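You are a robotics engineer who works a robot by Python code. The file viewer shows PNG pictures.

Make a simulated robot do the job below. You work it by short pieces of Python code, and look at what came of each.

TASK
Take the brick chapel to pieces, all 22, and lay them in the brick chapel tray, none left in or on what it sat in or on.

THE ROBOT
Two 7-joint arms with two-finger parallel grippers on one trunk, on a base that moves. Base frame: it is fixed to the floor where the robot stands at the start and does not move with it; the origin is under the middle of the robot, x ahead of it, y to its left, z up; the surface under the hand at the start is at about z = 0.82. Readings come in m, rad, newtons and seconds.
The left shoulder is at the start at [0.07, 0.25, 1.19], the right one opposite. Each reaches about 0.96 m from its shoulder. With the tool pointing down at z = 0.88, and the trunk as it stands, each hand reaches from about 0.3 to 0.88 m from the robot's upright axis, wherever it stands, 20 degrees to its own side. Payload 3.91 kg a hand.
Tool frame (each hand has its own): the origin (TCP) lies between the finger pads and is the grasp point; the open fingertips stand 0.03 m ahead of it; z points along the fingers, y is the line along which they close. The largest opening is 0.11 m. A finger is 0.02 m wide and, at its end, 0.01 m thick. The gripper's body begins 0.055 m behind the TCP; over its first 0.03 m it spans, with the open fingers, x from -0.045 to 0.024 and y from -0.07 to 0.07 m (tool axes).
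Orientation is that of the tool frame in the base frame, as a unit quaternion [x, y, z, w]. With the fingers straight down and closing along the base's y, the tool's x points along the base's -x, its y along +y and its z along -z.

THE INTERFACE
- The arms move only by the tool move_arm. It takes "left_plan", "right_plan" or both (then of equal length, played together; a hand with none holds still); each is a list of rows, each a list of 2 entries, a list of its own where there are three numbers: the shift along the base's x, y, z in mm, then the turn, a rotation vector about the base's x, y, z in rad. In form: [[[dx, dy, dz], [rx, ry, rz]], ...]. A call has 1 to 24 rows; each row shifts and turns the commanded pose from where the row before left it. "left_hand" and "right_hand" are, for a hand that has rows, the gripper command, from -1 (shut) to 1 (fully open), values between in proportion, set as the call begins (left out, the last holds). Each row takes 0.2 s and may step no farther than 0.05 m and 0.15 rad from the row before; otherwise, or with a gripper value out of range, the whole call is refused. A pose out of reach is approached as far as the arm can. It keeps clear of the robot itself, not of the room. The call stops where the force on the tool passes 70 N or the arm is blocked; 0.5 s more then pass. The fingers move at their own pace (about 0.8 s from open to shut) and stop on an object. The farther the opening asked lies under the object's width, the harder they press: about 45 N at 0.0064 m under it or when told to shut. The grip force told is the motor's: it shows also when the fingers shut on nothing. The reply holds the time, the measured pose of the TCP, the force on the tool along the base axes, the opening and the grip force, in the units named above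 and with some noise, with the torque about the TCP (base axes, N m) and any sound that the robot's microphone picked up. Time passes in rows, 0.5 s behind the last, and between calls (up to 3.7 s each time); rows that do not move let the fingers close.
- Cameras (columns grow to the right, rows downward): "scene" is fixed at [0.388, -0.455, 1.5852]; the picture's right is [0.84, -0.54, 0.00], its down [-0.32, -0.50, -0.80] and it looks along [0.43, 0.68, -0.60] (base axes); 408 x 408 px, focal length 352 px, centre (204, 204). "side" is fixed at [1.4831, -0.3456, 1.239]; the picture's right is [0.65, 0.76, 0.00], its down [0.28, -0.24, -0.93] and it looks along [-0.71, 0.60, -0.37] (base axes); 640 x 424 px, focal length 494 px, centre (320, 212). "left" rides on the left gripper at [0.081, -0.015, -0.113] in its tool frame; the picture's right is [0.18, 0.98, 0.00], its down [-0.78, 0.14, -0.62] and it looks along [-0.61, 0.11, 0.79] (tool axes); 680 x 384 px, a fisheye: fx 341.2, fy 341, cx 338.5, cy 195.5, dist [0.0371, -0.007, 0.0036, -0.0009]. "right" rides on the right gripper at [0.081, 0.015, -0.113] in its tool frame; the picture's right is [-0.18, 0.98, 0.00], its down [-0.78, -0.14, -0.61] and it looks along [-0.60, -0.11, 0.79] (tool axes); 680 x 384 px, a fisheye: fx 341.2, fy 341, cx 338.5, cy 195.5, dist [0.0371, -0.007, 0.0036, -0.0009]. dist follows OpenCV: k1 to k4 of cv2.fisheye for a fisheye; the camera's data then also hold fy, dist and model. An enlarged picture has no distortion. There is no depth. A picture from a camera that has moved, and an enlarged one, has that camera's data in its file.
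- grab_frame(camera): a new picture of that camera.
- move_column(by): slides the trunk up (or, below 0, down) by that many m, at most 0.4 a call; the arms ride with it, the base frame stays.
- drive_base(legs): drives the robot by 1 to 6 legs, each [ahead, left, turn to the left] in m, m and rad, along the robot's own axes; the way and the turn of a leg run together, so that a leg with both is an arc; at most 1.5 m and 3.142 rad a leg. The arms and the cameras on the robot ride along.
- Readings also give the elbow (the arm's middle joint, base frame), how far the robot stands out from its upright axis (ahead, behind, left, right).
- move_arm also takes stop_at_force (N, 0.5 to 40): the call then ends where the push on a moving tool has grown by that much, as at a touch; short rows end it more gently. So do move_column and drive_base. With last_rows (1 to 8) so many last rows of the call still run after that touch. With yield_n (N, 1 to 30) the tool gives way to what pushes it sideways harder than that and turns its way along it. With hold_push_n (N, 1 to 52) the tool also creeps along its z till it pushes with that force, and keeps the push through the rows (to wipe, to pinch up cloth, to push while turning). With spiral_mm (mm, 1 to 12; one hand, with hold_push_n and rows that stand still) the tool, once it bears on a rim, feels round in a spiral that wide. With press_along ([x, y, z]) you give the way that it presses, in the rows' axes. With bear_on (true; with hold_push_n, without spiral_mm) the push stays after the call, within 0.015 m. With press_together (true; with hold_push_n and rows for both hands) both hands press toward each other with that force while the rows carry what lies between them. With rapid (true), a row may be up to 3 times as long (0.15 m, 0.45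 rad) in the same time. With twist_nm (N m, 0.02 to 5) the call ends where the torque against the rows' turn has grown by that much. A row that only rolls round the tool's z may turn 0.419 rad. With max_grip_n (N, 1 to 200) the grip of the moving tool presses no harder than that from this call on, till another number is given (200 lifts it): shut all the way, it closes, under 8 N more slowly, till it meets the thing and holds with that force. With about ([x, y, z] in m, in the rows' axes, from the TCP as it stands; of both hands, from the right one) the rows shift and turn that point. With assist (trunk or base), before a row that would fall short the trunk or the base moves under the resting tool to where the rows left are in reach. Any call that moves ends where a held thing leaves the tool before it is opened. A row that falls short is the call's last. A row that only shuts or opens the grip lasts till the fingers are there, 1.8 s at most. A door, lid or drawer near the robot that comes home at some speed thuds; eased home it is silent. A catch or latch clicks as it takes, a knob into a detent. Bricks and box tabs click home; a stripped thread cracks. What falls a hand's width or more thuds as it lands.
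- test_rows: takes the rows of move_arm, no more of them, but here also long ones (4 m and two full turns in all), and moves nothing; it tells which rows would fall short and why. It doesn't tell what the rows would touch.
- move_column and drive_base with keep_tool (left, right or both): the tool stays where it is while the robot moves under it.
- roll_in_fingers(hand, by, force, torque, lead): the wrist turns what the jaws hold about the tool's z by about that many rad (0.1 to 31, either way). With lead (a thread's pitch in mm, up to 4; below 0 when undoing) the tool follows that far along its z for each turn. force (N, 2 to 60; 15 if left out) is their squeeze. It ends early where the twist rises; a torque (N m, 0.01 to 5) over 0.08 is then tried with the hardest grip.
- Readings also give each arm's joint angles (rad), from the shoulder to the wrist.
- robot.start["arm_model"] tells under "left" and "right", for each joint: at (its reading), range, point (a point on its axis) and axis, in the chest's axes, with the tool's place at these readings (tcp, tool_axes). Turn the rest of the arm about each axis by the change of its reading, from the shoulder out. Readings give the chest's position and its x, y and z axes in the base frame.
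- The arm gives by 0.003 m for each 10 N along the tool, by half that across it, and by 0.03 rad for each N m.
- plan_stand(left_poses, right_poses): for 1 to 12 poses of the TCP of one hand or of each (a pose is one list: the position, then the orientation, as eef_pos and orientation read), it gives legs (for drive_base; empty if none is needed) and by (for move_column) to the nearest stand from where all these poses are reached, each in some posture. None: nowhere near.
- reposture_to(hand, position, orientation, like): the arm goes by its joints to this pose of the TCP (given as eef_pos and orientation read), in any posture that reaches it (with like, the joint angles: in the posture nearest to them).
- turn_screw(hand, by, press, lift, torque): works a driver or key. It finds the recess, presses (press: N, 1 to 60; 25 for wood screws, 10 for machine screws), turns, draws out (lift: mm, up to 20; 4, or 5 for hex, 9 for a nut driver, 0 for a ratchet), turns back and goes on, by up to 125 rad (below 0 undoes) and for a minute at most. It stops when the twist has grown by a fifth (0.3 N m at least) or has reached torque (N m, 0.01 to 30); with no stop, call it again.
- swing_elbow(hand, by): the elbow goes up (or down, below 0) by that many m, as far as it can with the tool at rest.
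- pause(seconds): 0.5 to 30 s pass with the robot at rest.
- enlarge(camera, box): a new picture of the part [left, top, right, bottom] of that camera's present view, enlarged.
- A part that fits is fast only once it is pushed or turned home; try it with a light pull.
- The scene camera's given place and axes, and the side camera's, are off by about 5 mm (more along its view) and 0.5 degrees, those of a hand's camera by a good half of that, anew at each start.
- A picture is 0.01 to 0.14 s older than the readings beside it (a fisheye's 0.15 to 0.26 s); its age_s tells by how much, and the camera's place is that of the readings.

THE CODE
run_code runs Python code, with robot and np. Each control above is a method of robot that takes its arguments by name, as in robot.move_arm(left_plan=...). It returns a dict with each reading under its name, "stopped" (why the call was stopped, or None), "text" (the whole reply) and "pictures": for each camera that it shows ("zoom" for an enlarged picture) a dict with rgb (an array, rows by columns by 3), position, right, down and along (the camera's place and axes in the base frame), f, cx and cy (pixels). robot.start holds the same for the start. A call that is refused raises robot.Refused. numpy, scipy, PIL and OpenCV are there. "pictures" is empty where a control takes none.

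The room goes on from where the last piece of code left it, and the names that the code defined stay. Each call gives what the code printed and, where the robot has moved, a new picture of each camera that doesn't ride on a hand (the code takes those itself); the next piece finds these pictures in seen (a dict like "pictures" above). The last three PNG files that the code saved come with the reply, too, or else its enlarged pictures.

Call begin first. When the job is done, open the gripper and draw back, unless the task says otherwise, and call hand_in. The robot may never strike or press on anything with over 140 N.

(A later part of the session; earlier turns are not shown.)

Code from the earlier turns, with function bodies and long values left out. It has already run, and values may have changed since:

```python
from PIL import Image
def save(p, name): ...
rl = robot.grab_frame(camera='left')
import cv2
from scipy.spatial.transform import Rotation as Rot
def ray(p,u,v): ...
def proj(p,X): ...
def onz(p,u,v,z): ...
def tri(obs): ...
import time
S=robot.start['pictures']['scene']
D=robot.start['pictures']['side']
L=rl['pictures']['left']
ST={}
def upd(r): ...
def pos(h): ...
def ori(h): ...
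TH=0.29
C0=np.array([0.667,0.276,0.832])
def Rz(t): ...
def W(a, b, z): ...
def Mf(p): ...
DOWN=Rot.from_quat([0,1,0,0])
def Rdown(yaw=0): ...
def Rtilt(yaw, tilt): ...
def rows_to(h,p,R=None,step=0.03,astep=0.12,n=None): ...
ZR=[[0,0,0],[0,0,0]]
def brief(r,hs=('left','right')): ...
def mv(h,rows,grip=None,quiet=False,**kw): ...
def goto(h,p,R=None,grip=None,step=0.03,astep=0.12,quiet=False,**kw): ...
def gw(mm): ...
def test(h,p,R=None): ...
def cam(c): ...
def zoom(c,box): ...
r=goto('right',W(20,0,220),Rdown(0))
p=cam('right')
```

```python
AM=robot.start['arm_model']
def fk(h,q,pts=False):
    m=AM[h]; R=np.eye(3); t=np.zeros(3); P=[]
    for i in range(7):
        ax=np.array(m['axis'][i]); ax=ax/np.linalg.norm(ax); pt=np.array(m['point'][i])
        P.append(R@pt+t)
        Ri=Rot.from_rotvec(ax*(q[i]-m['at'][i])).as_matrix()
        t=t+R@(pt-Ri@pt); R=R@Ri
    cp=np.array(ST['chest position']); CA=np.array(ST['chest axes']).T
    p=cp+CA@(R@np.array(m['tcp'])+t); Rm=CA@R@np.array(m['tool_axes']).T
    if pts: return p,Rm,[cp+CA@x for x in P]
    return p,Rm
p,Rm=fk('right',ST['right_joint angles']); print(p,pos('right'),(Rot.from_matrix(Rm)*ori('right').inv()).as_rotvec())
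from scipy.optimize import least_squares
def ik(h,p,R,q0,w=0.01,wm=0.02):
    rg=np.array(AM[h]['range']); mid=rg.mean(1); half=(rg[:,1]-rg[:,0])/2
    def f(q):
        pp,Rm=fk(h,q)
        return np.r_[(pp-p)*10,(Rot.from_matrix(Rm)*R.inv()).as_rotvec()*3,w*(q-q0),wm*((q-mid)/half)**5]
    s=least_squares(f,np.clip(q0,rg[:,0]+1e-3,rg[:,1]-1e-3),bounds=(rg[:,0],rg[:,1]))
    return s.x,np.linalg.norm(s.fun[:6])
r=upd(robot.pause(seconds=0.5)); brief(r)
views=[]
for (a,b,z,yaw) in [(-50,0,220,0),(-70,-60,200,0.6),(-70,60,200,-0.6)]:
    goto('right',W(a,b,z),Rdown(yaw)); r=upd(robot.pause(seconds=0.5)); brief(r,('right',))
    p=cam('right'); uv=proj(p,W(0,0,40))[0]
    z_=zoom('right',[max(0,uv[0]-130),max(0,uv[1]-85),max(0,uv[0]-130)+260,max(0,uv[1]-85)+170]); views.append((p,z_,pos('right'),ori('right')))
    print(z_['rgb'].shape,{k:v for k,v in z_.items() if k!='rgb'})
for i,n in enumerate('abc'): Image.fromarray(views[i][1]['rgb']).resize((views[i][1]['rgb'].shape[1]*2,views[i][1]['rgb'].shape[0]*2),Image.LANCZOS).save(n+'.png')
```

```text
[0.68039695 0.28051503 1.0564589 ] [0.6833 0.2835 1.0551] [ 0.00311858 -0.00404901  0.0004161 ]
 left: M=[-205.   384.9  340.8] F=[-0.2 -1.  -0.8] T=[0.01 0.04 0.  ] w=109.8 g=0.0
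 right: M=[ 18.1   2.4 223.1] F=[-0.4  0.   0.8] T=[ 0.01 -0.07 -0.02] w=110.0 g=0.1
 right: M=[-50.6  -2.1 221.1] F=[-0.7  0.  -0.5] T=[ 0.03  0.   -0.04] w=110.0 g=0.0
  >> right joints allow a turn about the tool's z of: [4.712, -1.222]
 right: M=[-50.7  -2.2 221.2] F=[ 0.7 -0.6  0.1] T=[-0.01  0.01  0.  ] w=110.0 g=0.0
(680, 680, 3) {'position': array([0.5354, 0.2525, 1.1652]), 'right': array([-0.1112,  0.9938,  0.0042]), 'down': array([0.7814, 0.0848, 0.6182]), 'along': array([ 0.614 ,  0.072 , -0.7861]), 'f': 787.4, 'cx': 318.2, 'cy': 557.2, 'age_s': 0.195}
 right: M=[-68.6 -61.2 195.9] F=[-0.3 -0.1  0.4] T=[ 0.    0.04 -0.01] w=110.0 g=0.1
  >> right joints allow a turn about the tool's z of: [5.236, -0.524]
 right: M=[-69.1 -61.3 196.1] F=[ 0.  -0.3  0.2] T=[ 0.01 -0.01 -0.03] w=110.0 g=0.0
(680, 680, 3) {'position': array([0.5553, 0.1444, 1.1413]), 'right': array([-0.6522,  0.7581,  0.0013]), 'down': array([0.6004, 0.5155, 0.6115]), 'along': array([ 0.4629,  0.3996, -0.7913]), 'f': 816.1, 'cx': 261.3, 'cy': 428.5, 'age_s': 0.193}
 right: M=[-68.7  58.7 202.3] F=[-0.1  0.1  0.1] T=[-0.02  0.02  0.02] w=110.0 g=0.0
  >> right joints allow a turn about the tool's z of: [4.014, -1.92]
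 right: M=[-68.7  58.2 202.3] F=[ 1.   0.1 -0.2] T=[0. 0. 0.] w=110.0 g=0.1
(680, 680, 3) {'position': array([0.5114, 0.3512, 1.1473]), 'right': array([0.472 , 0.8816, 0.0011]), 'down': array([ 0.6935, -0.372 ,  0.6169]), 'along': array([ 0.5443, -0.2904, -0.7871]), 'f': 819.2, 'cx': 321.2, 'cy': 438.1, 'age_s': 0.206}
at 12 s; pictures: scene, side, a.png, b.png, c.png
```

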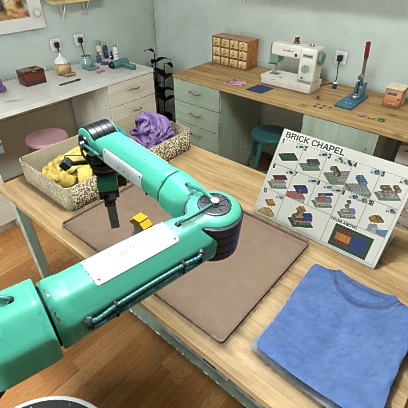

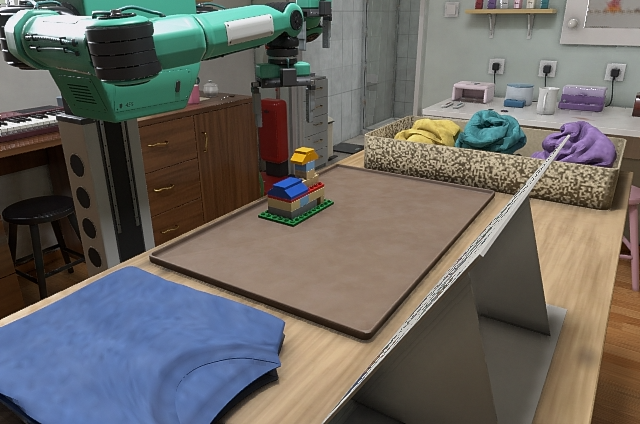

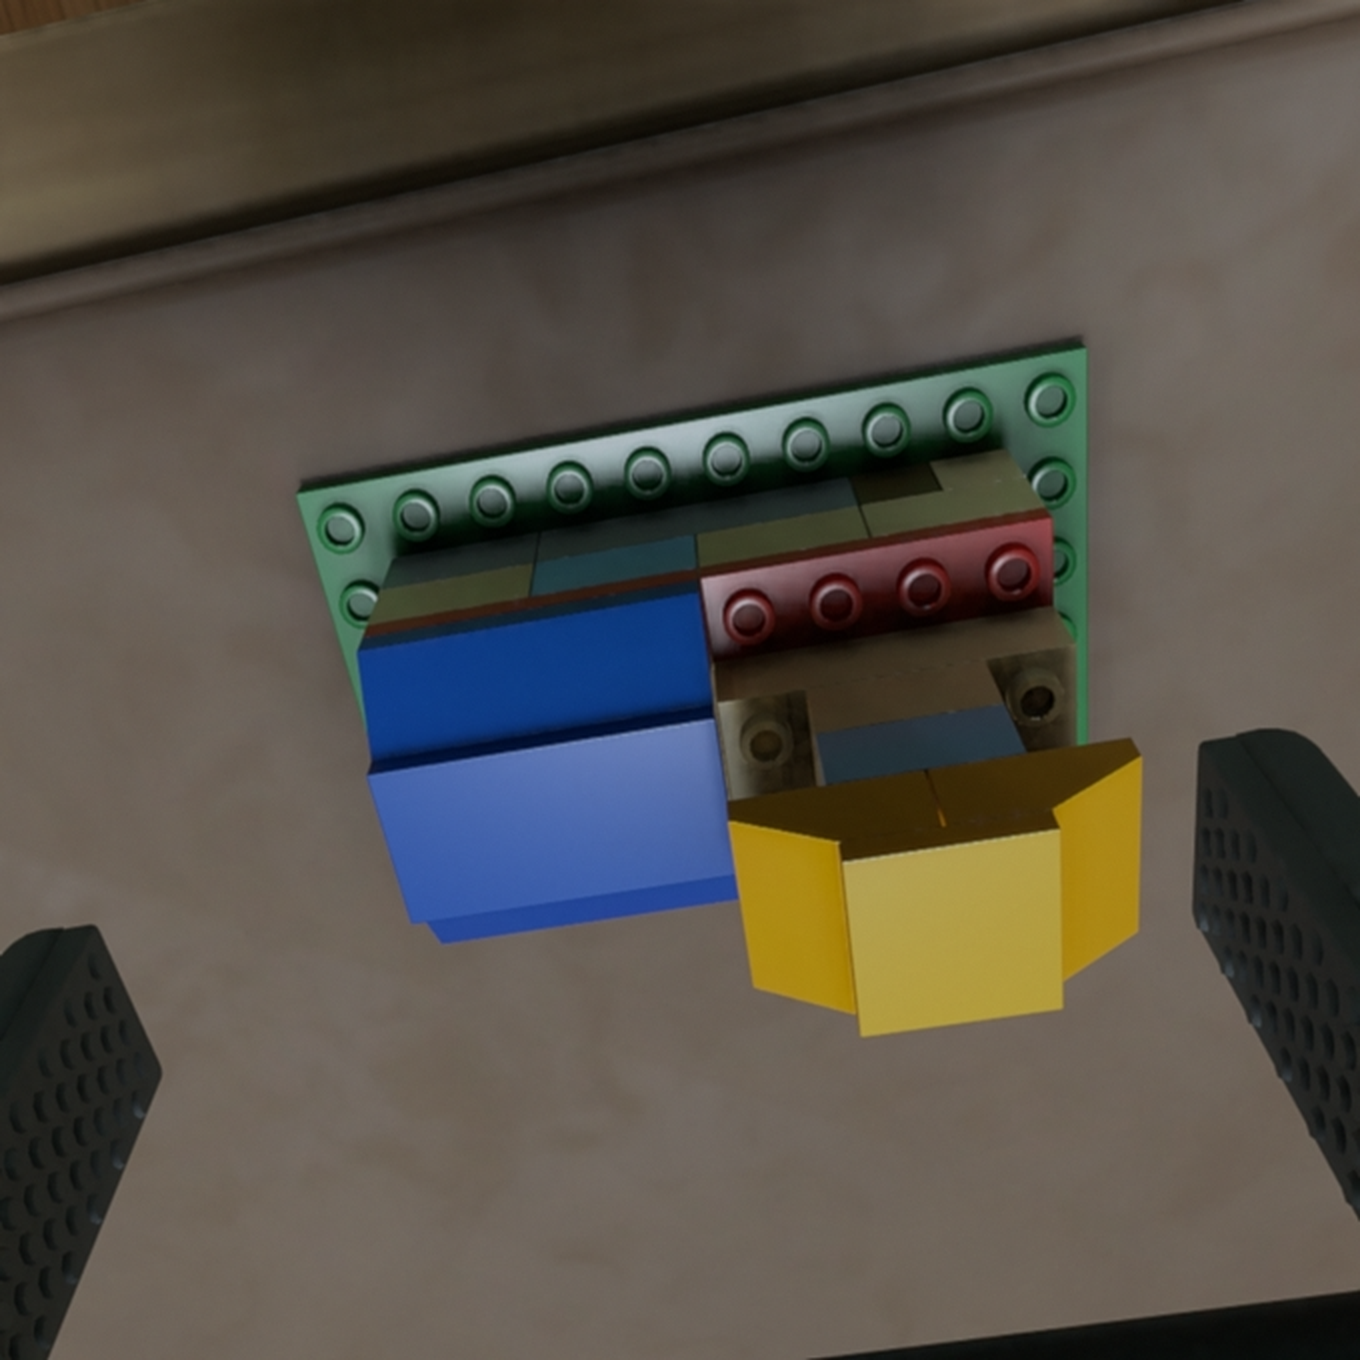

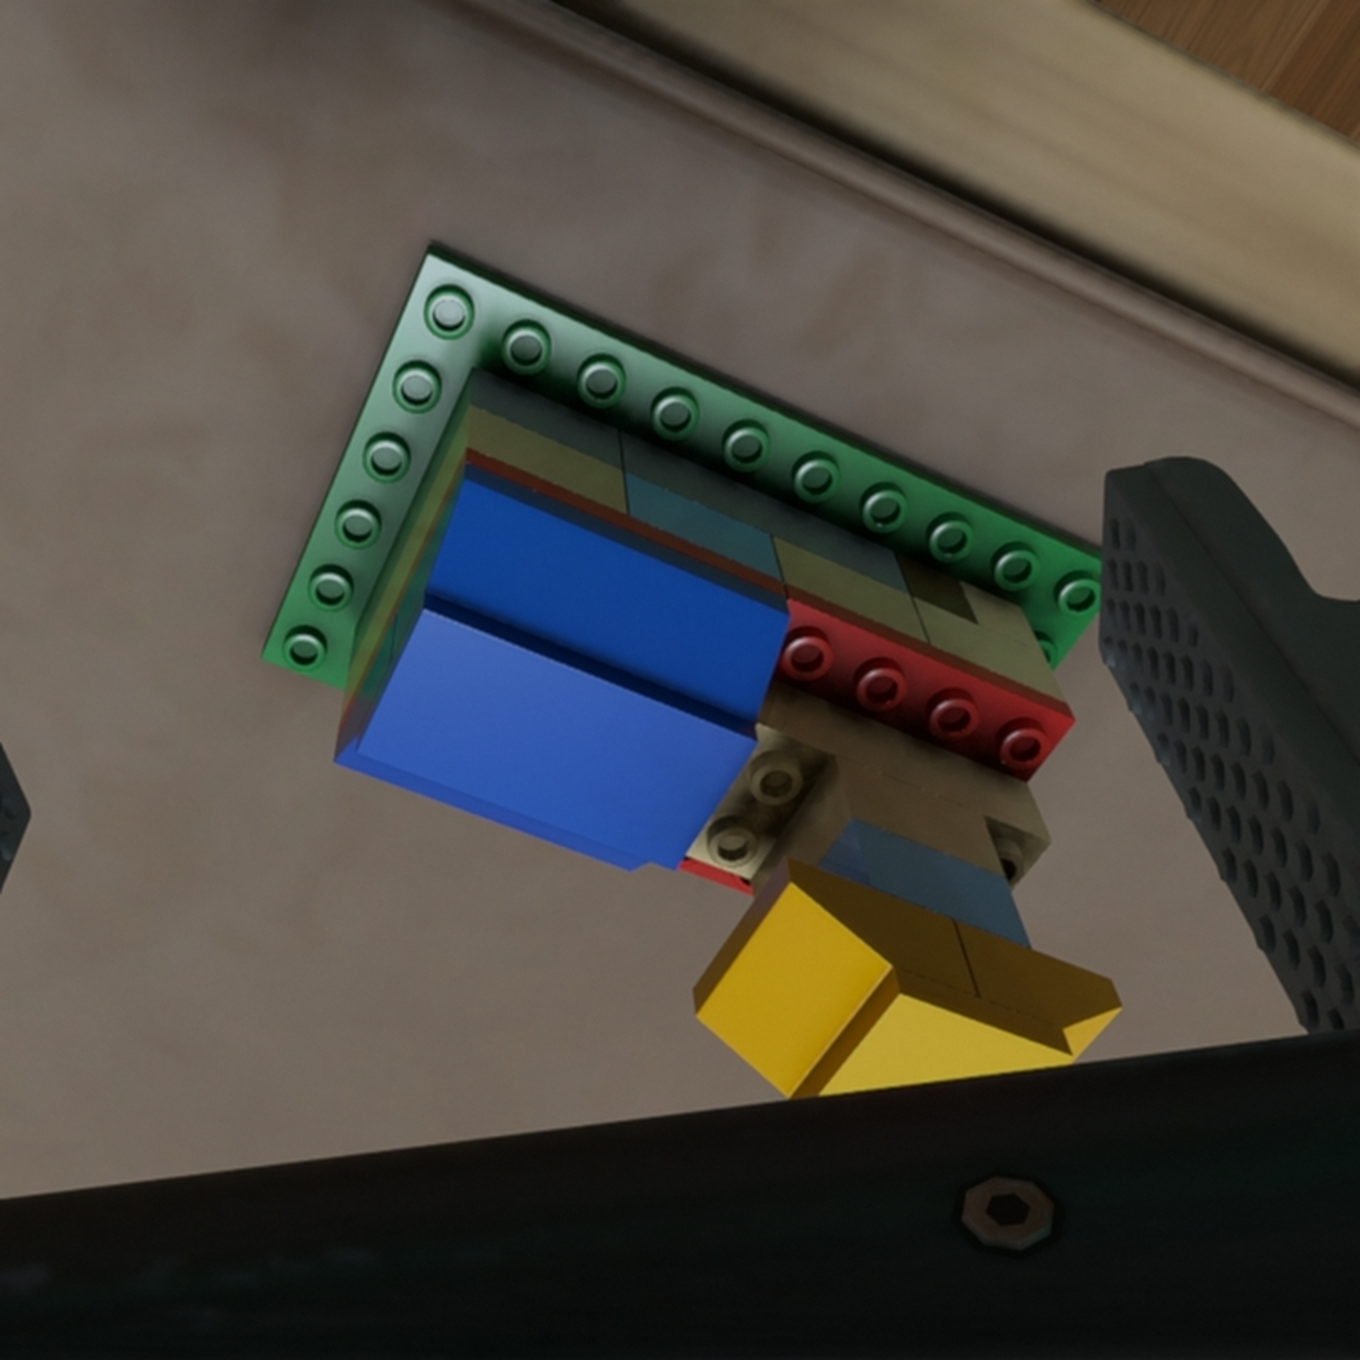

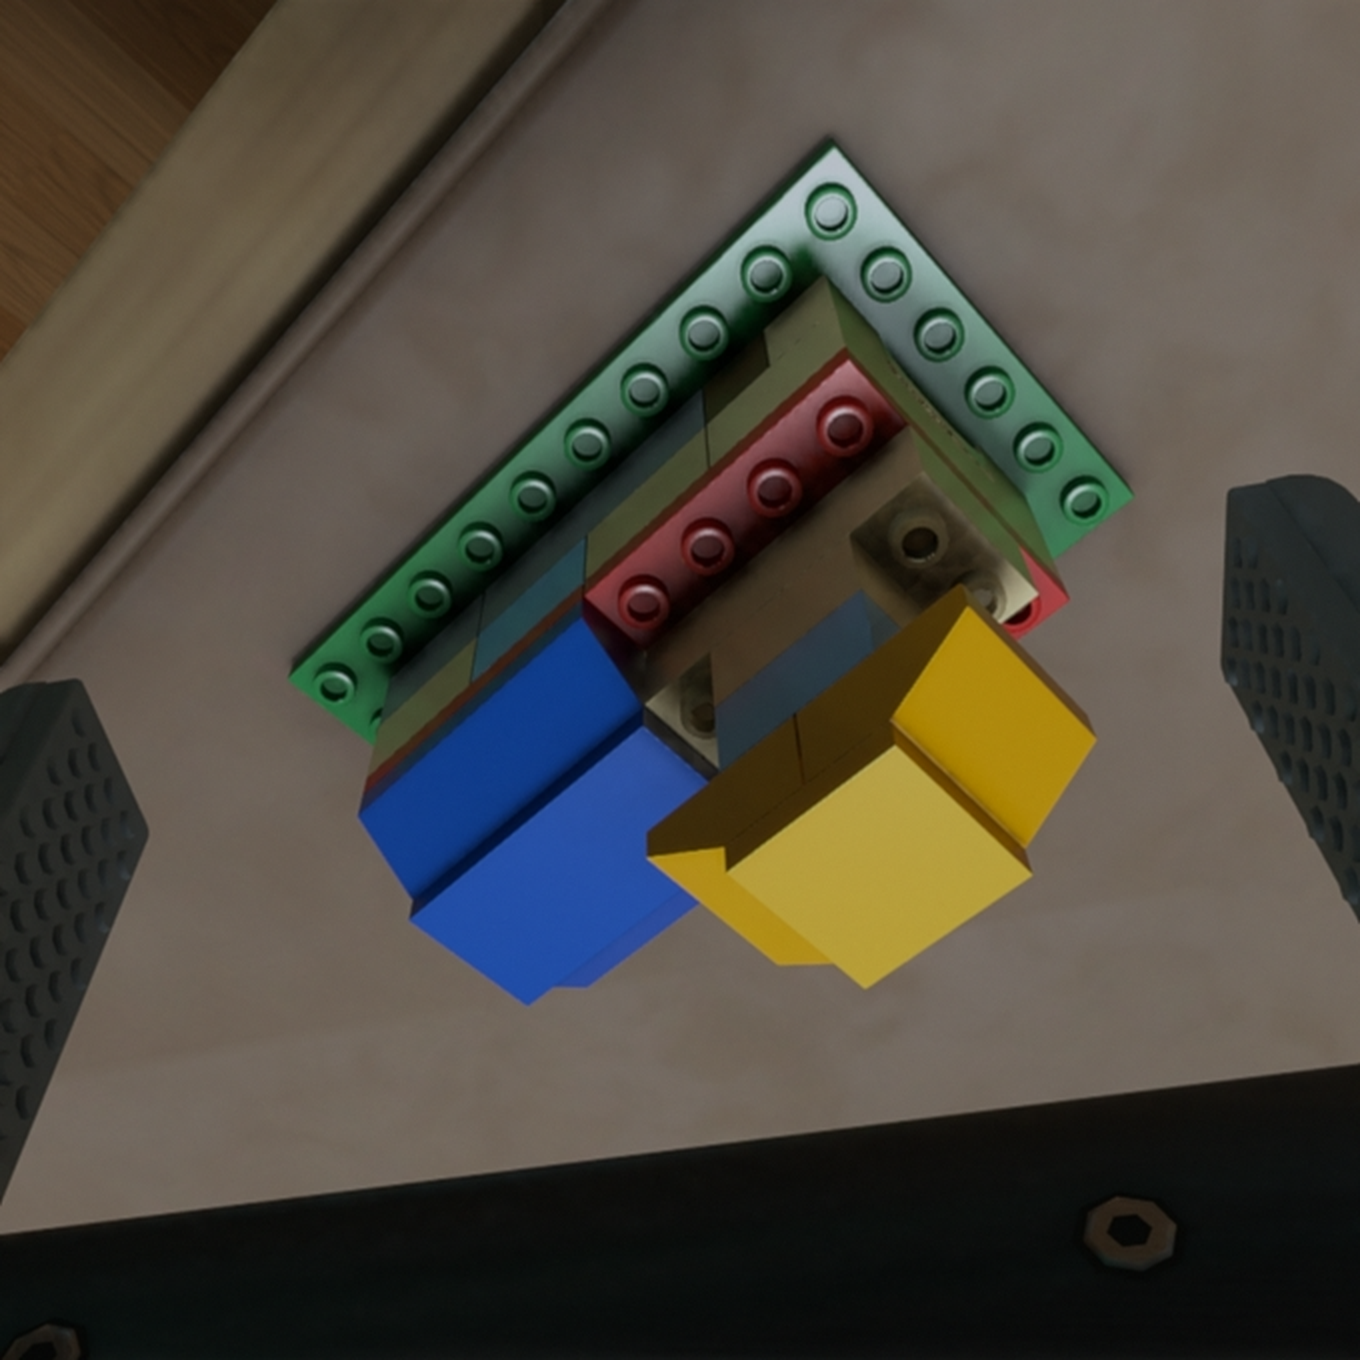

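```python
obs=[[((-48,-80,0),(298,493)),((-48,80,0),(1086,347)),((-32,64,44.8),(1052,517)),((-32,0,44.8),(701,578)),((-16,-64,70.4),(369,775)),((16,-64,70.4),(411,923)),((-16,0,70.4),(716,718)),((-16,16,128),(843,862)),((-16,48,128),(1059,829)),((16,48,128),(1063,1008)),((16,16,128),(861,1036))],
[((-48,-80,0),(429,252)),((48,-80,0),(262,657)),((-32,64,44.8),(1075,718)),((-16,-64,70.4),(425,608)),((-16,0,70.4),(756,739)),((16,-64,70.4),(356,752)),((16,0,70.4),(677,869)),((-16,16,128),(900,993)),((-16,48,128),(1074,1058))],
[((-48,80,0),(834,145)),((48,80,0),(1134,494)),((-48,-80,0),(289,677)),((-32,64,44.8),(849,357)),((32,64,44.8),(1069,597)),((-16,-64,70.4),(409,918)),((16,-64,70.4),(528,1005)),((-16,0,70.4),(645,724)),((-16,16,128),(727,873)),((-16,48,128),(896,744)),((16,48,128),(1032,874)),((16,16,128),(866,989))]]
def corr(p,c):
    A=np.stack([p['right'],p['down'],p['along']],1)
    U,_,Vt=np.linalg.svd(A); A=U@Vt
    A2=A@Rot.from_rotvec(c[3:6]).as_matrix()
    q=dict(p); q['position']=np.array(p['position'])+A@np.array(c[:3])/1000
    q['right'],q['down'],q['along']=A2[:,0],A2[:,1],A2[:,2]
    return q
def res(x,scale=False):
    out=[]
    for (p,z_,_,_),ob in zip(views,obs):
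        q=corr(z_,x[4:10])
        X=np.array([o[0] for o in ob],float)
        if scale: X=X*np.array([x[10],x[10],x[11]])
        X=x[:3]+Rz(x[3]).apply(X/1000)
        out.append((proj(q,X)-np.array([o[1] for o in ob])/2).ravel())
    return np.r_[np.concatenate(out),x[4:7]/3,x[7:10]/0.005]
s=least_squares(res,np.r_[C0,TH,np.zeros(6)],x_scale=[.001]*3+[.01]+[1]*3+[.003]*3); print(s.x.round(4),np.sqrt(np.mean(s.fun**2)))
s2=least_squares(lambda x:res(x,True),np.r_[C0,TH,np.zeros(6),1,1],x_scale=[.001]*3+[.01]+[1]*3+[.003]*3+[.01,.01]); print(s2.x.round(4),np.sqrt(np.mean(s2.fun**2)))
print(s2.fun.round(1))
for ss in (s,s2):
  q=corr(views[0][1],ss.x[4:10]); pp,RR=views[0][2:]
  for uv,y in (((1200,745),.055),((1195,915),.055),((95,925),-.055),((162,1072),-.055)):
    o,d=ray(q,uv[0]/2,uv[1]/2); o=RR.inv().apply(o-pp); d=RR.inv().apply(d)
    print(((o+d*(y-o[1])/d[1])*1000).round(1), ((o+d*(0.03-o[2])/d[2])*1000).round(1))
```

```text
[ 6.6260e-01  2.8140e-01  8.3370e-01  3.1140e-01 -7.0120e+00 -1.1409e+00
 -4.1101e+00 -2.2000e-03  1.7200e-02 -2.2400e-02] 1.3308304522492556
[ 6.6230e-01  2.8130e-01  8.2610e-01  3.1240e-01 -6.9100e+00 -2.6692e+00
 -3.3620e+00  4.0000e-03  1.5900e-02 -2.3600e-02  1.0142e+00  1.0259e+00] 1.1753786971560976
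[-1.4 -0.5 -2.1 -0.1 -1.8 -0.2 -1.8 -0.2 -1.  -0.5  0.7  0.2 -0.3 -0.7
 -1.8  0.6  0.1  0.3 -1.   0.7 -1.5  1.1  0.3  0.8  0.5  0.5  0.9  0.3
  0.3 -0.2  2.9  0.9  0.4  0.7  0.1  1.1 -0.1 -0.6  0.8 -1.4  1.1 -0.4
  0.7  0.4  0.7 -0.9  0.4 -0.2  1.3  0.7  0.5 -0.7  1.1 -0.6  0.2 -1.4
 -1.3 -0.4  0.2 -0.6  1.7  0.4 -0.3  0.4 -2.3 -0.9 -1.1  0.8  3.2 -4.7]
[13.7 55.  25.8] [11.5 56.3 30. ]
[-3.8 55.  23.3] [-8.2 57.1 30. ]
[ 12.4 -55.   21.8] [  8. -59.  30.]
[ -7.1 -55.   23. ] [-11.8 -58.4  30. ]
[15.5 55.  27.4] [14.2 55.8 30. ]
[-1.9 55.  25. ] [-5.2 56.6 30. ]
[ 13.8 -55.   24. ] [ 10.7 -57.9  30. ]
[ -5.7 -55.   25.4] [ -8.8 -57.2  30. ]
at 12 s; pictures: none, as the robot has not moved
```

```python
def fitview(q,ob,sc=2,zs=1.0,shr=0.0):
    X=np.array([o[0] for o in ob],float); X[:,2]*=zs; X[:,:2]-=np.sign(X[:,:2])*shr; uv=np.array([o[1] for o in ob])/sc
    f=lambda x:(proj(q,x[:3]+Rot.from_rotvec(x[3:6]).apply(X/1000))-uv).ravel()
    return least_squares(f,np.r_[C0,0,0,TH],x_scale=[.001]*3+[.01]*3)
for zs_ in (0.98,1,1.02):
  for (p,z_,pp,RR),ob in zip(views,obs):
    s=fitview(corr(z_,np.zeros(6)),ob,zs=zs_); print(zs_,s.x.round(4),np.sqrt(np.mean(s.fun**2)).round(2))
for (p,z_,pp,RR) in views:
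    print((RR.inv().apply(z_['position']-pp)*1000).round(1),RR.inv().apply(z_['along']).round(4),RR.inv().apply(z_['right']).round(4),(RR.inv().apply(p['position']-pp)*1000).round(1),RR.inv().apply(p['along']).round(4))
P=[];Q=[]
for i in range(6):
    r=robot.grab_frame(camera='right'); c=r['pictures']['right']; print(r.get('right_eef_pos'),r.get('right_orientation'),c['position'],c['along'],c['right'])
```

```text
0.98 [6.654e-01 2.855e-01 8.330e-01 6.000e-04 5.300e-03 2.826e-01] 0.76
0.98 [ 0.6629  0.284   0.833  -0.01    0.0147  0.28  ] 1.28
0.98 [0.6655 0.2817 0.8325 0.003  0.0135 0.2857] 0.75
1 [ 0.6658  0.2857  0.8316  0.0033 -0.0033  0.2837] 0.58
1 [ 0.6636  0.2846  0.8311 -0.0037  0.006   0.2816] 0.89
1 [ 0.6662  0.2816  0.8309 -0.001   0.0037  0.285 ] 0.53
1.02 [ 0.6663  0.2859  0.8302  0.0058 -0.0116  0.2847] 0.76
1.02 [ 0.6643  0.2852  0.8293  0.0025 -0.0023  0.2831] 0.67
1.02 [ 0.6669  0.2814  0.8294 -0.0049 -0.0057  0.2844] 0.66
[  81.4   17.5 -112.5] [-0.6039 -0.1083  0.7897] [-0.1765  0.9843 -0.    ] [  81.4   17.5 -112.5] [-0.6039 -0.1083  0.7897]
[  81.4   15.6 -112.8] [-0.6053 -0.1085  0.7886] [-0.1792  0.9838 -0.0022] [  81.4   15.6 -112.8] [-0.6053 -0.1085  0.7886]
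[  81.3   14.6 -113.2] [-0.6053 -0.1085  0.7887] [-0.1794  0.9838 -0.0023] [  81.3   14.6 -113.2] [-0.6053 -0.1085  0.7887]
None None [0.5114 0.3512 1.1473] [ 0.5443 -0.2904 -0.7871] [0.472  0.8816 0.0011]
None None [0.5114 0.3512 1.1473] [ 0.5443 -0.2904 -0.7871] [0.472  0.8816 0.0011]
None None [0.5114 0.3512 1.1473] [ 0.5443 -0.2904 -0.7871] [0.472  0.8816 0.0011]
None None [0.5114 0.3512 1.1473] [ 0.5443 -0.2904 -0.7871] [0.472  0.8816 0.0011]
None None [0.5114 0.3512 1.1473] [ 0.5443 -0.2904 -0.7871] [0.472  0.8816 0.0011]
None None [0.5114 0.3512 1.1473] [ 0.5443 -0.2904 -0.7871] [0.472  0.8816 0.0011]
at 12 s; pictures: none, as the robot has not moved
```

```python
goto('right',W(60,-100,200),Rdown(0))
fing={'right':[]}
for w in (90,40):
    r=mv('right',[ZR]*4,gw(w)); upd(robot.pause(seconds=0.5))
    z_=zoom('right',[200,70,480,250]); fing['right'].append((z_,pos('right'),ori('right'),ST['right_grip_width']))
    print((ori('right').inv().apply(z_['position']-pos('right'))*1000).round(1),z_['f'],z_['cx'],z_['cy'])
def up(im,k=2,g=1.0):
    im=(255*(im/255.)**g).astype(np.uint8)
    return Image.fromarray(im).resize((int(im.shape[1]*k),int(im.shape[0]*k)),Image.LANCZOS)
up(fing['right'][0][0]['rgb'][150:480],2,0.6).save('a.png'); up(fing['right'][1][0]['rgb'][150:480],2,0.6).save('b.png')
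```

```text
right: M=[  57.9 -100.7  199.6] F=[0.4 1.  0.7] T=[ 0.01 -0.    0.01] w=110.0 g=0.0
  >> right joints allow a turn about the tool's z of: [5.061, -0.873]
 right: M=[  58.5 -100.5  199.1] F=[-0.2  0.2  0.1] T=[-0.02  0.01  0.02] w=90.2 g=0.0
  >> right joints allow a turn about the tool's z of: [5.061, -0.873]
[  81.6   16.8 -112.9] 752.7 335.8 428.6
 right: M=[  57.4 -100.1  198.7] F=[0.1 0.7 0.8] T=[ 0.02 -0.04 -0.03] w=40.4 g=0.0
  >> right joints allow a turn about the tool's z of: [5.061, -0.873]
[  81.4   15.5 -112.6] 752.7 335.8 428.6
at 17 s; pictures: scene, side, a.png, b.png
```

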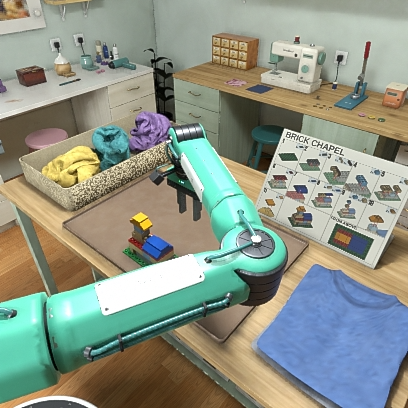

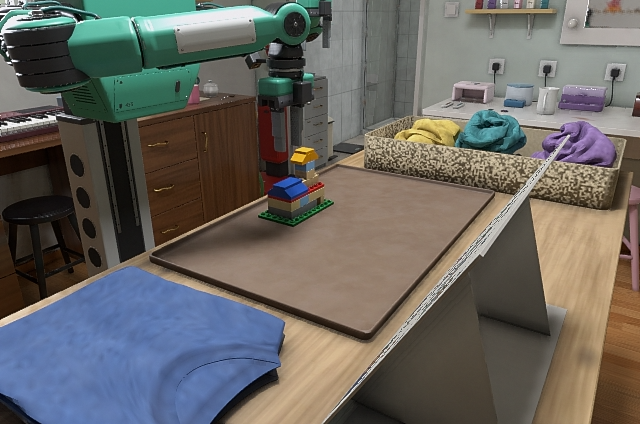

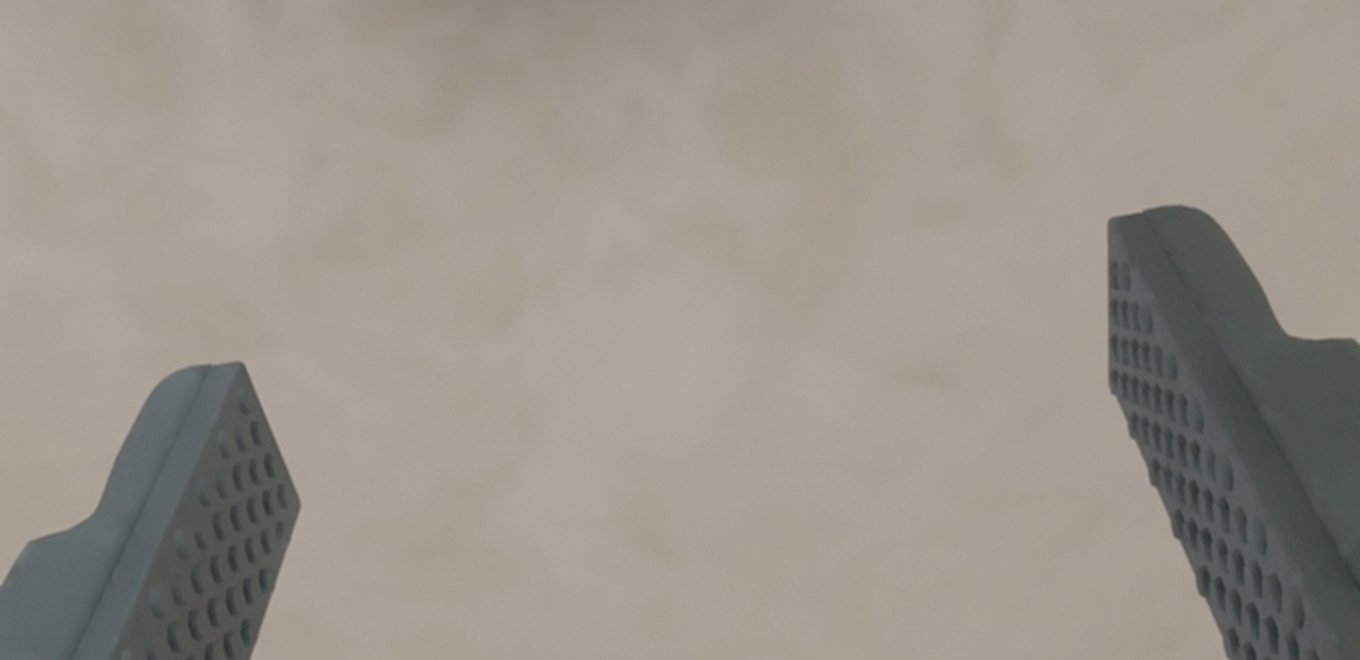

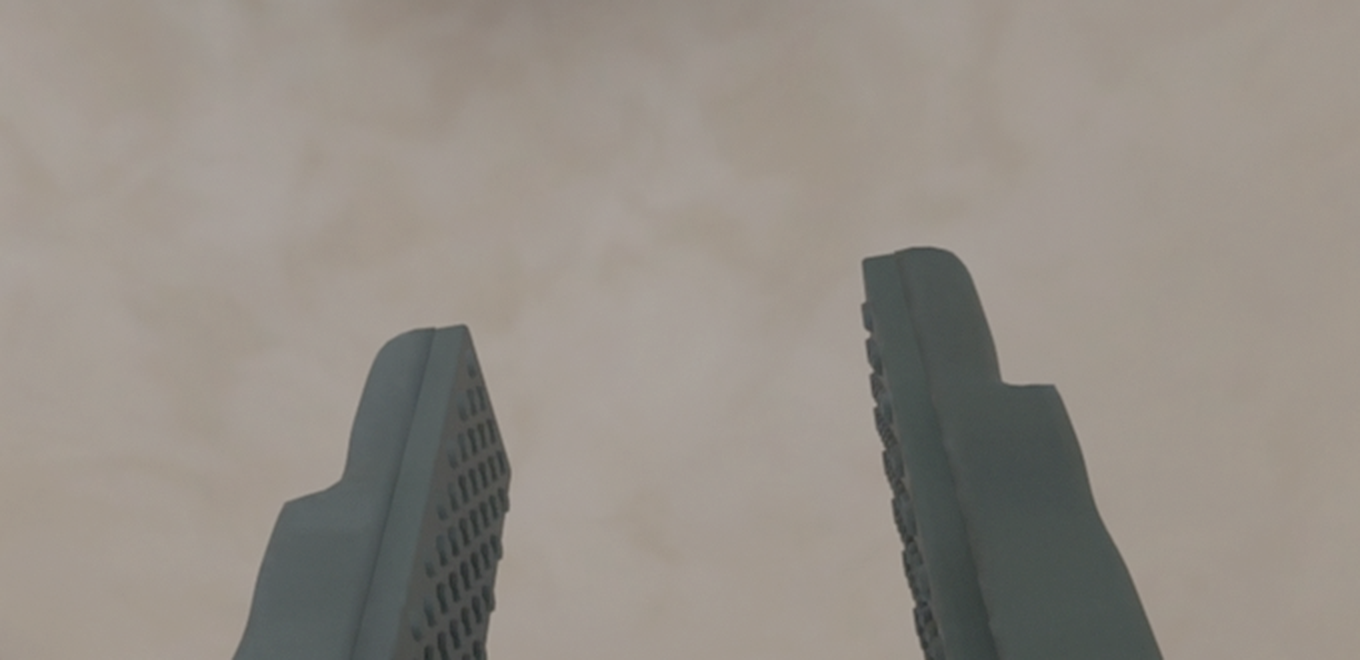

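```python
for i in range(6):
    r=upd(robot.pause(seconds=0.5)); c=cam('right')
    print(r['right_eef_pos'],r['right_orientation'],c['position'],c['along'],c['right'],r['chest position'],r['right_joint angles'])
z_=fing['right'][0][0]
A_t=np.array([[-0.1792,0.9838,-0.002],[0,0,0],[-0.6053,-0.1085,0.7886]]); A_t[1]=np.cross(A_t[2],A_t[0])
def toolcam(z_,h='right'):
    return dict(position=np.array([81.4,15.4,-112.8])/1000,right=A_t[0],down=A_t[1],along=A_t[2],f=z_['f'],cx=z_['cx'],cy=z_['cy'])
q=toolcam(z_)
fo=[((242,361),-45.1,1),((301,503),-45.1,-1),((1108,218),45.1,1),((1109,390),45.1,-1),((467,324),-20.2,1),((511,470),-20.2,-1),((862,259),20.2,1)]
for uv,y,sx in fo:
    o,d=ray(q,uv[0]/2,uv[1]/2+150); print(y,((o+d*(0.03-o[2])/d[2])*1000).round(1))
def f(x):
    qq=corr(q,np.r_[x[:6]])
    return np.r_[np.concatenate([proj(qq,np.array([sx*x[6],y+np.sign(y)*x[7],30])/1000)[0]-[uv[0]/2,uv[1]/2+150] for uv,y,sx in fo]),x[:3]/3*.3,x[3:6]/.005*.3]
s=least_squares(f,[0,0,0,0,0,0,10,0],x_scale=[1,1,1,.005,.005,.005,1,1]); print(s.x.round(4),s.fun.round(2))
```

```text
[0.7506, 0.1965, 1.0307] [-0.144, 0.99, 0.0, 0.0] [0.6682 0.1882 1.1433] [ 0.6112  0.0683 -0.7885] [-0.1095  0.9939  0.0012] [0.1195, 0.1164, 1.1934] [1.543, 0.482, -1.454, 1.555, -1.6, 1.67, -2.07]
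[0.7506, 0.1965, 1.0307] [-0.144, 0.99, 0.0, 0.0] [0.6681 0.1882 1.1433] [ 0.6112  0.0684 -0.7885] [-0.1096  0.9939  0.0012] [0.1195, 0.1164, 1.1934] [1.543, 0.482, -1.454, 1.555, -1.6, 1.67, -2.07]
[0.7506, 0.1965, 1.0307] [-0.144, 0.99, 0.0, 0.0] [0.6681 0.1882 1.1433] [ 0.6112  0.0684 -0.7885] [-0.1096  0.9939  0.0012] [0.1195, 0.1164, 1.1934] [1.543, 0.482, -1.454, 1.555, -1.6, 1.67, -2.07]
[0.7506, 0.1965, 1.0307] [-0.144, 0.99, 0.0, 0.0] [0.6682 0.1882 1.1433] [ 0.6113  0.0683 -0.7885] [-0.1095  0.9939  0.0012] [0.1195, 0.1164, 1.1934] [1.543, 0.482, -1.454, 1.555, -1.6, 1.67, -2.07]
[0.7506, 0.1965, 1.0307] [-0.144, 0.99, 0.0, 0.0] [0.6682 0.1882 1.1433] [ 0.6112  0.0683 -0.7885] [-0.1095  0.9939  0.0012] [0.1195, 0.1164, 1.1934] [1.543, 0.482, -1.454, 1.555, -1.6, 1.67, -2.07]
[0.7506, 0.1965, 1.0307] [-0.144, 0.99, 0.0, 0.0] [0.6682 0.1882 1.1433] [ 0.6112  0.0684 -0.7885] [-0.1096  0.9939  0.0012] [0.1195, 0.1164, 1.1934] [1.543, 0.482, -1.454, 1.555, -1.6, 1.67, -2.07]
-45.1 [  7.  -45.5  30. ]
-45.1 [-12.5 -45.4  30. ]
45.1 [ 7.  47.6 30. ]
45.1 [-13.9  47.6  30. ]
-20.2 [  7.  -20.2  30. ]
-20.2 [-12.4 -20.1  30. ]
20.2 [ 7.  22.3 30. ]
[-4.6020e-01 -2.6072e+00  9.2750e-01 -7.0000e-04 -5.5000e-03 -6.5000e-03
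  9.8201e+00  7.0840e-01] [ 0.   -1.32  0.28  0.52  0.3   1.37 -0.03 -2.12 -0.37 -0.62  0.11  1.66
 -0.27  0.5  -0.05 -0.26  0.09 -0.04 -0.33 -0.39]
at 20 s; pictures: scene, side
```

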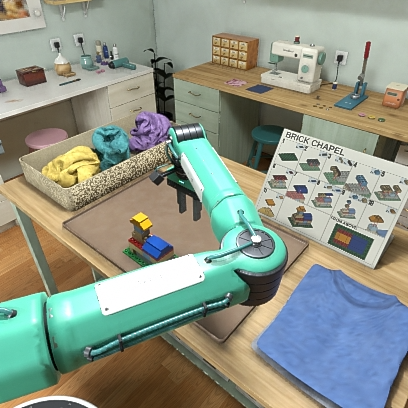

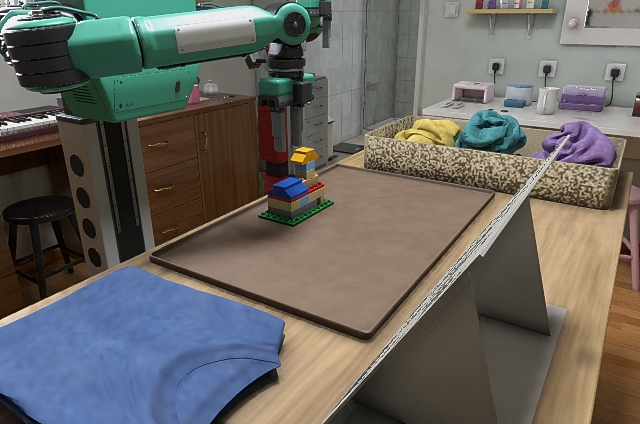

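```python
def fromtool(q,pp,RR):
    o=dict(q); o['position']=pp+RR.apply(q['position'])
    for k in('right','down','along'): o[k]=RR.apply(q[k])
    return o
def res(x,useF=True):
    out=[]
    for (p,z_,pp,RR),ob in zip(views,obs):
        q=fromtool(corr(toolcam(z_),x[4:10]),pp,RR)
        X=np.array([o[0] for o in ob],float)*np.array([1,1,x[10]])
        X=x[:3]+Rz(x[3]).apply(X/1000)
        out.append((proj(q,X)-np.array([o[1] for o in ob])/2).ravel())
    if useF:
        qq=corr(toolcam(fing['right'][0][0]),x[4:10])
        out+= [proj(qq,np.array([sx*x[11],y+np.sign(y)*x[12],30])/1000)[0]-[uv[0]/2,uv[1]/2+150] for uv,y,sx in fo]
    return np.r_[np.concatenate(out),x[4:7]/3,x[7:10]/0.005]
for uf in (False,True):
    s=least_squares(lambda x:res(x,uf),np.r_[C0,TH,np.zeros(6),1,10,0.7],x_scale=[.001]*3+[.01]+[1]*3+[.003]*3+[.01,1,1]); print(s.x.round(4),np.sqrt(np.mean(s.fun**2)))
print(s.fun.round(1))
for (p,z_,pp,RR) in views+[(None,)+f[:3] for f in fing['right']]:
    A=np.stack([z_['right'],z_['down'],z_['along']],1); print((RR.inv().apply(z_['position']-pp)*1000).round(1),(RR.inv()*Rot.from_matrix(A)*Rot.from_matrix(A_t.T).inv()).as_rotvec().round(4))
```

```text
[ 6.6370e-01  2.8270e-01  8.3200e-01  2.7030e-01  6.7250e-01 -7.7700e-02
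 -4.4682e+00  2.3000e-03 -6.7000e-03  9.2000e-03  1.0145e+00  1.0000e+01
  7.0000e-01] 1.3998835075125649
[ 6.6380e-01  2.8220e-01  8.2820e-01  2.8270e-01 -1.6382e+00 -1.5012e+00
 -1.2881e+00  4.2000e-03  6.0000e-04 -6.0000e-04  1.0168e+00  9.9228e+00
  1.1945e+00] 1.465694038432458
[ 0.4 -2.1 -2.3 -2.  -1.2 -2.5 -0.2 -2.2  1.7 -2.5  3.2 -2.1  1.7 -3.
  1.  -2.   2.2 -2.5  1.  -2.5  1.1 -1.9 -0.5  2.1 -0.4  0.7 -1.8  1.1
 -0.6  0.8  1.1  1.8 -0.5  1.3 -1.6  1.6 -2.1  0.3 -1.7 -0.6  0.6  1.8
 -0.9  1.9  0.7 -0.4  0.   1.9  0.1  2.2  0.4  0.1  0.7  0.1 -0.  -0.1
 -1.2  1.5  0.1  1.7  1.2  2.4 -0.6  2.   0.7 -0.3  0.9  1.5 -0.8  0.5
 -0.9 -3.3 -1.   0.1 -0.5  2.2  0.8 -0.1 -0.5 -0.5 -0.4  0.8  0.1 -0.1]
[  81.4   17.5 -112.5] [ 0.0017  0.0021 -0.0026]
[  81.4   15.6 -112.8] [-0.0001 -0.      0.0001]
[  81.3   14.6 -113.2] [-0.0003 -0.      0.0002]
[  81.6   16.8 -112.9] [ 0.0021 -0.0008 -0.0019]
[  81.4   15.5 -112.6] [ 0.0009  0.0001 -0.001 ]
at 20 s; pictures: none, as the robot has not moved
```

```python
from scipy.spatial import ConvexHull
from scipy.ndimage import map_coordinates, gaussian_filter
PC={'green':(-48,48,-80,80,-6.4,0),'greyX':(-32,32,-64,-32,0,19.2),'greyN':(-32,0,-32,32,0,19.2),'greyF':(0,32,-32,32,0,19.2),'brown':(-32,32,32,48,0,19.2),'arch':(-32,32,48,64,0,19.2),
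'tanA':(-32,32,-64,-32,19.2,38.4),'lbN':(-32,0,-32,0,19.2,38.4),'lbF':(0,32,-32,0,19.2,38.4),'tanB':(-32,32,0,32,19.2,38.4),'tanC':(-32,32,32,64,19.2,38.4),
'redA':(-32,32,-64,0,38.4,44.8),'redB':(-32,32,0,64,38.4,44.8),'slopeN':(-32,0,-64,0,44.8,64),'slopeF':(0,32,-64,0,44.8,64),'tanT':(-16,16,0,64,44.8,64),'btile':(-16,16,-64,0,64,70.4),
'tan22':(-16,16,16,48,64,83.2),'lbT':(-16,16,16,48,83.2,102.4),'osR':(-16,16,0,32,102.4,121.6),'osL':(-16,16,32,64,102.4,121.6),'otile':(-16,16,16,48,121.6,128)}
SL={'slopeN':(0,-1),'slopeF':(0,1),'osR':(1,-1),'osL':(1,1)}
def boxv(b,e=0.0): return np.array([[x,y,z] for x in(b[0]+e,b[1]-e) for y in(b[2]+e,b[3]-e) for z in b[4:6]],float)
def verts(n):
    b=PC[n]; V=boxv(b,0.1)
    if n in SL:
        ax,sg=SL[n]; lo,hi=b[2*ax],b[2*ax+1]; mid=(lo+hi)/2; out=[]
        for v in V:
            if v[2]==b[5] and (v[ax]-mid)*sg>0:
                v1=v.copy(); v1[ax]=mid; v2=v.copy(); v2[2]=b[4]+3.8; out+=[v1,v2]
            else: out.append(v)
        V=np.array(out)
    return V
def planes(V):
    E=ConvexHull(V).equations; _,i=np.unique(E.round(5),axis=0,return_index=True); return E[i]
def edges(V,E):
    on=np.abs(V@E[:,:3].T+E[:,3])<1e-4
    return [(V[i],V[j]) for i in range(len(V)) for j in range(i) if (on[i]&on[j]).sum()>=2]
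GEO={n:(verts(n),planes(verts(n))) for n in PC}
def blocked(o,P,E,eps=0.05):
    d=P-o; num=-(E[:,:3]@o+E[:,3]+eps); den=d@E[:,:3].T
    with np.errstate(divide='ignore',invalid='ignore'): t=num/den
    t0=np.where(den<0,t,-np.inf).max(1); t1=np.where(den>0,t,np.inf).min(1)
    return (np.maximum(t0,0)<np.minimum(t1,1))
def samples(names,o,occ=(),ds=2.5):
    P=[];T=[]
    for n in names:
        for v0,v1 in edges(*GEO[n]):
            L=np.linalg.norm(v1-v0); k=max(1,int((L-2)/ds)); s=(1+(np.arange(k)+.5)*(L-2)/k)/L
            P.append(v0+s[:,None]*(v1-v0)); T.append(np.tile((v1-v0)/L,(k,1)))
    P=np.vstack(P);T=np.vstack(T); vis=np.ones(len(P),bool)
    for n in names: vis&=~blocked(o,P,GEO[n][1])
    for E in occ: vis&=~blocked(o,P,E)
    return P[vis],T[vis]
def handboxes(w,m=1.5):
    h=w*500
    return [(-10-m,10+m,h-m,h+11+m,5,30+m),(-10-m,10+m,-h-11-m,-h+m,5,30+m),(-12-m,12+m,h-m,h+22+m,-60,8),(-12-m,12+m,-h-22-m,-h+m,-60,8),(-45,26,-75,75,-100,-50)]
def track(q,names,X0,R0,occW=(),rads=(14,8,4,3),dof6=True,thr=2.0):
    # q: camera (base frame); X0,R0: model pose (base). occW: list of vertex arrays (base, m)
    im=gaussian_filter(np.sqrt(q['rgb'].astype(float))*16,(0.8,0.8,0)); H,Wd=im.shape[:2]
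    X,R=np.array(X0,float),R0
    for rad in rads:
        o=R.inv().apply(q['position']-X)*1000
        occ=[planes(R.inv().apply(V-X)*1000) for V in occW]
        P,T=samples(names,o,occ)
        uv=proj(q,X+R.apply(P/1000)); t=proj(q,X+R.apply((P+T*.5)/1000))-uv; tl=np.linalg.norm(t,axis=1); t/=tl[:,None]+1e-9; nn=np.stack([-t[:,1],t[:,0]],1)
        ok=(uv[:,0]>rad+3)&(uv[:,0]<Wd-rad-4)&(uv[:,1]>rad+3)&(uv[:,1]<H-rad-4)&(tl>0.25)
        P,uv,t,nn=P[ok],uv[ok],t[ok],nn[ok]
        s=np.arange(-rad-1,rad+1.01,.5); prof=0
        for k in(-3,-1.5,0,1.5,3):
            xy=uv[:,None]+nn[:,None]*s[None,:,None]+t[:,None]*k-0.5
            prof=prof+np.stack([map_coordinates(im[...,c],[xy[...,1],xy[...,0]],order=1,mode='nearest') for c in range(3)],-1)/5
        g=np.linalg.norm(prof[:,2:]-prof[:,:-2],axis=2); ss=s[1:-1]
        pk=np.zeros_like(g,bool); pk[:,1:-1]=(g[:,1:-1]>=g[:,2:])&(g[:,1:-1]>=g[:,:-2])
        sc=np.sqrt(g)*pk*np.exp(-.5*(ss/(rad*.8))**2); j=sc.argmax(1); ii=np.arange(len(j)); j=np.clip(j,1,len(ss)-2)
        gm=g[ii,j]; den=g[ii,j-1]-2*gm+g[ii,j+1]; off=ss[j]+.5*np.clip(.5*(g[ii,j-1]-g[ii,j+1])/np.where(den<-1e-6,den,-1e9),-1,1)
        good=(gm>thr)&(sc.max(1)>0); wt=np.sqrt(np.clip(gm/10,0,1))[good]
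        Pg,ng,tg=P[good],nn[good],(uv+nn*off[:,None])[good]
        cen=Pg.mean(0)
        def mk(x):
            dR=Rot.from_rotvec(x[3:6]/100 if dof6 else [0,0,x[5]/100]); R2=dR*R
            return X+R.apply(cen/1000)+x[:3]/1000-R2.apply(cen/1000),R2
        def f(x):
            X2,R2=mk(x); return np.r_[((proj(q,X2+R2.apply(Pg/1000))-tg)*ng).sum(1)*wt,x*0.02]
        sol=least_squares(f,np.zeros(6),loss='cauchy',f_scale=max(.5,rad/5)); X,R=mk(sol.x)
    e=sol.fun[:-6]/wt
    return X,R,dict(n=len(P),good=int(good.sum()),inl=int((abs(e)<1).sum()),med=float(np.median(abs(e)).round(2)))
def overlay(q,names,X,R,occW=(),k=1.5,g=0.7):
    im=np.array(up(q['rgb'],k,g)); o=R.inv().apply(q['position']-X)*1000
    P,T=samples(names,o,[planes(R.inv().apply(V-X)*1000) for V in occW],ds=2)
    for u,v in proj(q,X+R.apply(P/1000))*k:
        if 0<u<im.shape[1] and 0<v<im.shape[0]: cv2.circle(im,(int(u),int(v)),1,(255,0,255),-1)
    return im
CAL={'right':corr(toolcam(fing['right'][0][0]),[-0.4602,-2.6072,0.9275,-0.0007,-0.0055,-0.0065])}
print(CAL['right'])
def handcam(h,z_,pp,RR):
    q=fromtool(CAL[h],pp,RR); q.update(f=z_['f'],cx=z_['cx'],cy=z_['cy'],rgb=z_['rgb']); return q
def handocc(pp,RR,w): return [pp+RR.apply(boxv(b)/1000) for b in handboxes(w)]
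ON=list(PC)
C0=np.array([0.6645,0.283,0.830]); TH=0.283
t0=time.time()
for i,(p,z_,pp,RR) in enumerate(views):
    q=handcam('right',z_,pp,RR); occ=handocc(pp,RR,0.11)
    X,R,inf=track(q,ON,C0,Rz(TH),occ); print(X.round(4),R.as_rotvec().round(4),inf,time.time()-t0)
Image.fromarray(overlay(q,ON,X,R,occ)).save('a.png')
```

```text
{'position': array([ 0.08294319,  0.01521814, -0.1104644 ]), 'right': array([-0.17744041,  0.98411154,  0.00627554]), 'down': array([-0.7763317 , -0.13605189, -0.61546647]), 'along': array([-0.60483385, -0.11408053,  0.78813809]), 'f': 752.7, 'cx': 335.8, 'cy': 428.6}
[0.6657 0.281  0.8313] [-0.0015 -0.007   0.2838] {'n': 1166, 'good': 1105, 'inl': 854, 'med': 0.33} 0.6392698287963867
[0.6646 0.2816 0.8296] [-0.0072 -0.0018  0.2839] {'n': 1237, 'good': 1177, 'inl': 933, 'med': 0.29} 1.124385118484497
[0.6638 0.2804 0.8291] [-0.0098  0.0062  0.2863] {'n': 1345, 'good': 1263, 'inl': 1041, 'med': 0.27} 1.6417806148529053
at 20 s; pictures: a.png
```

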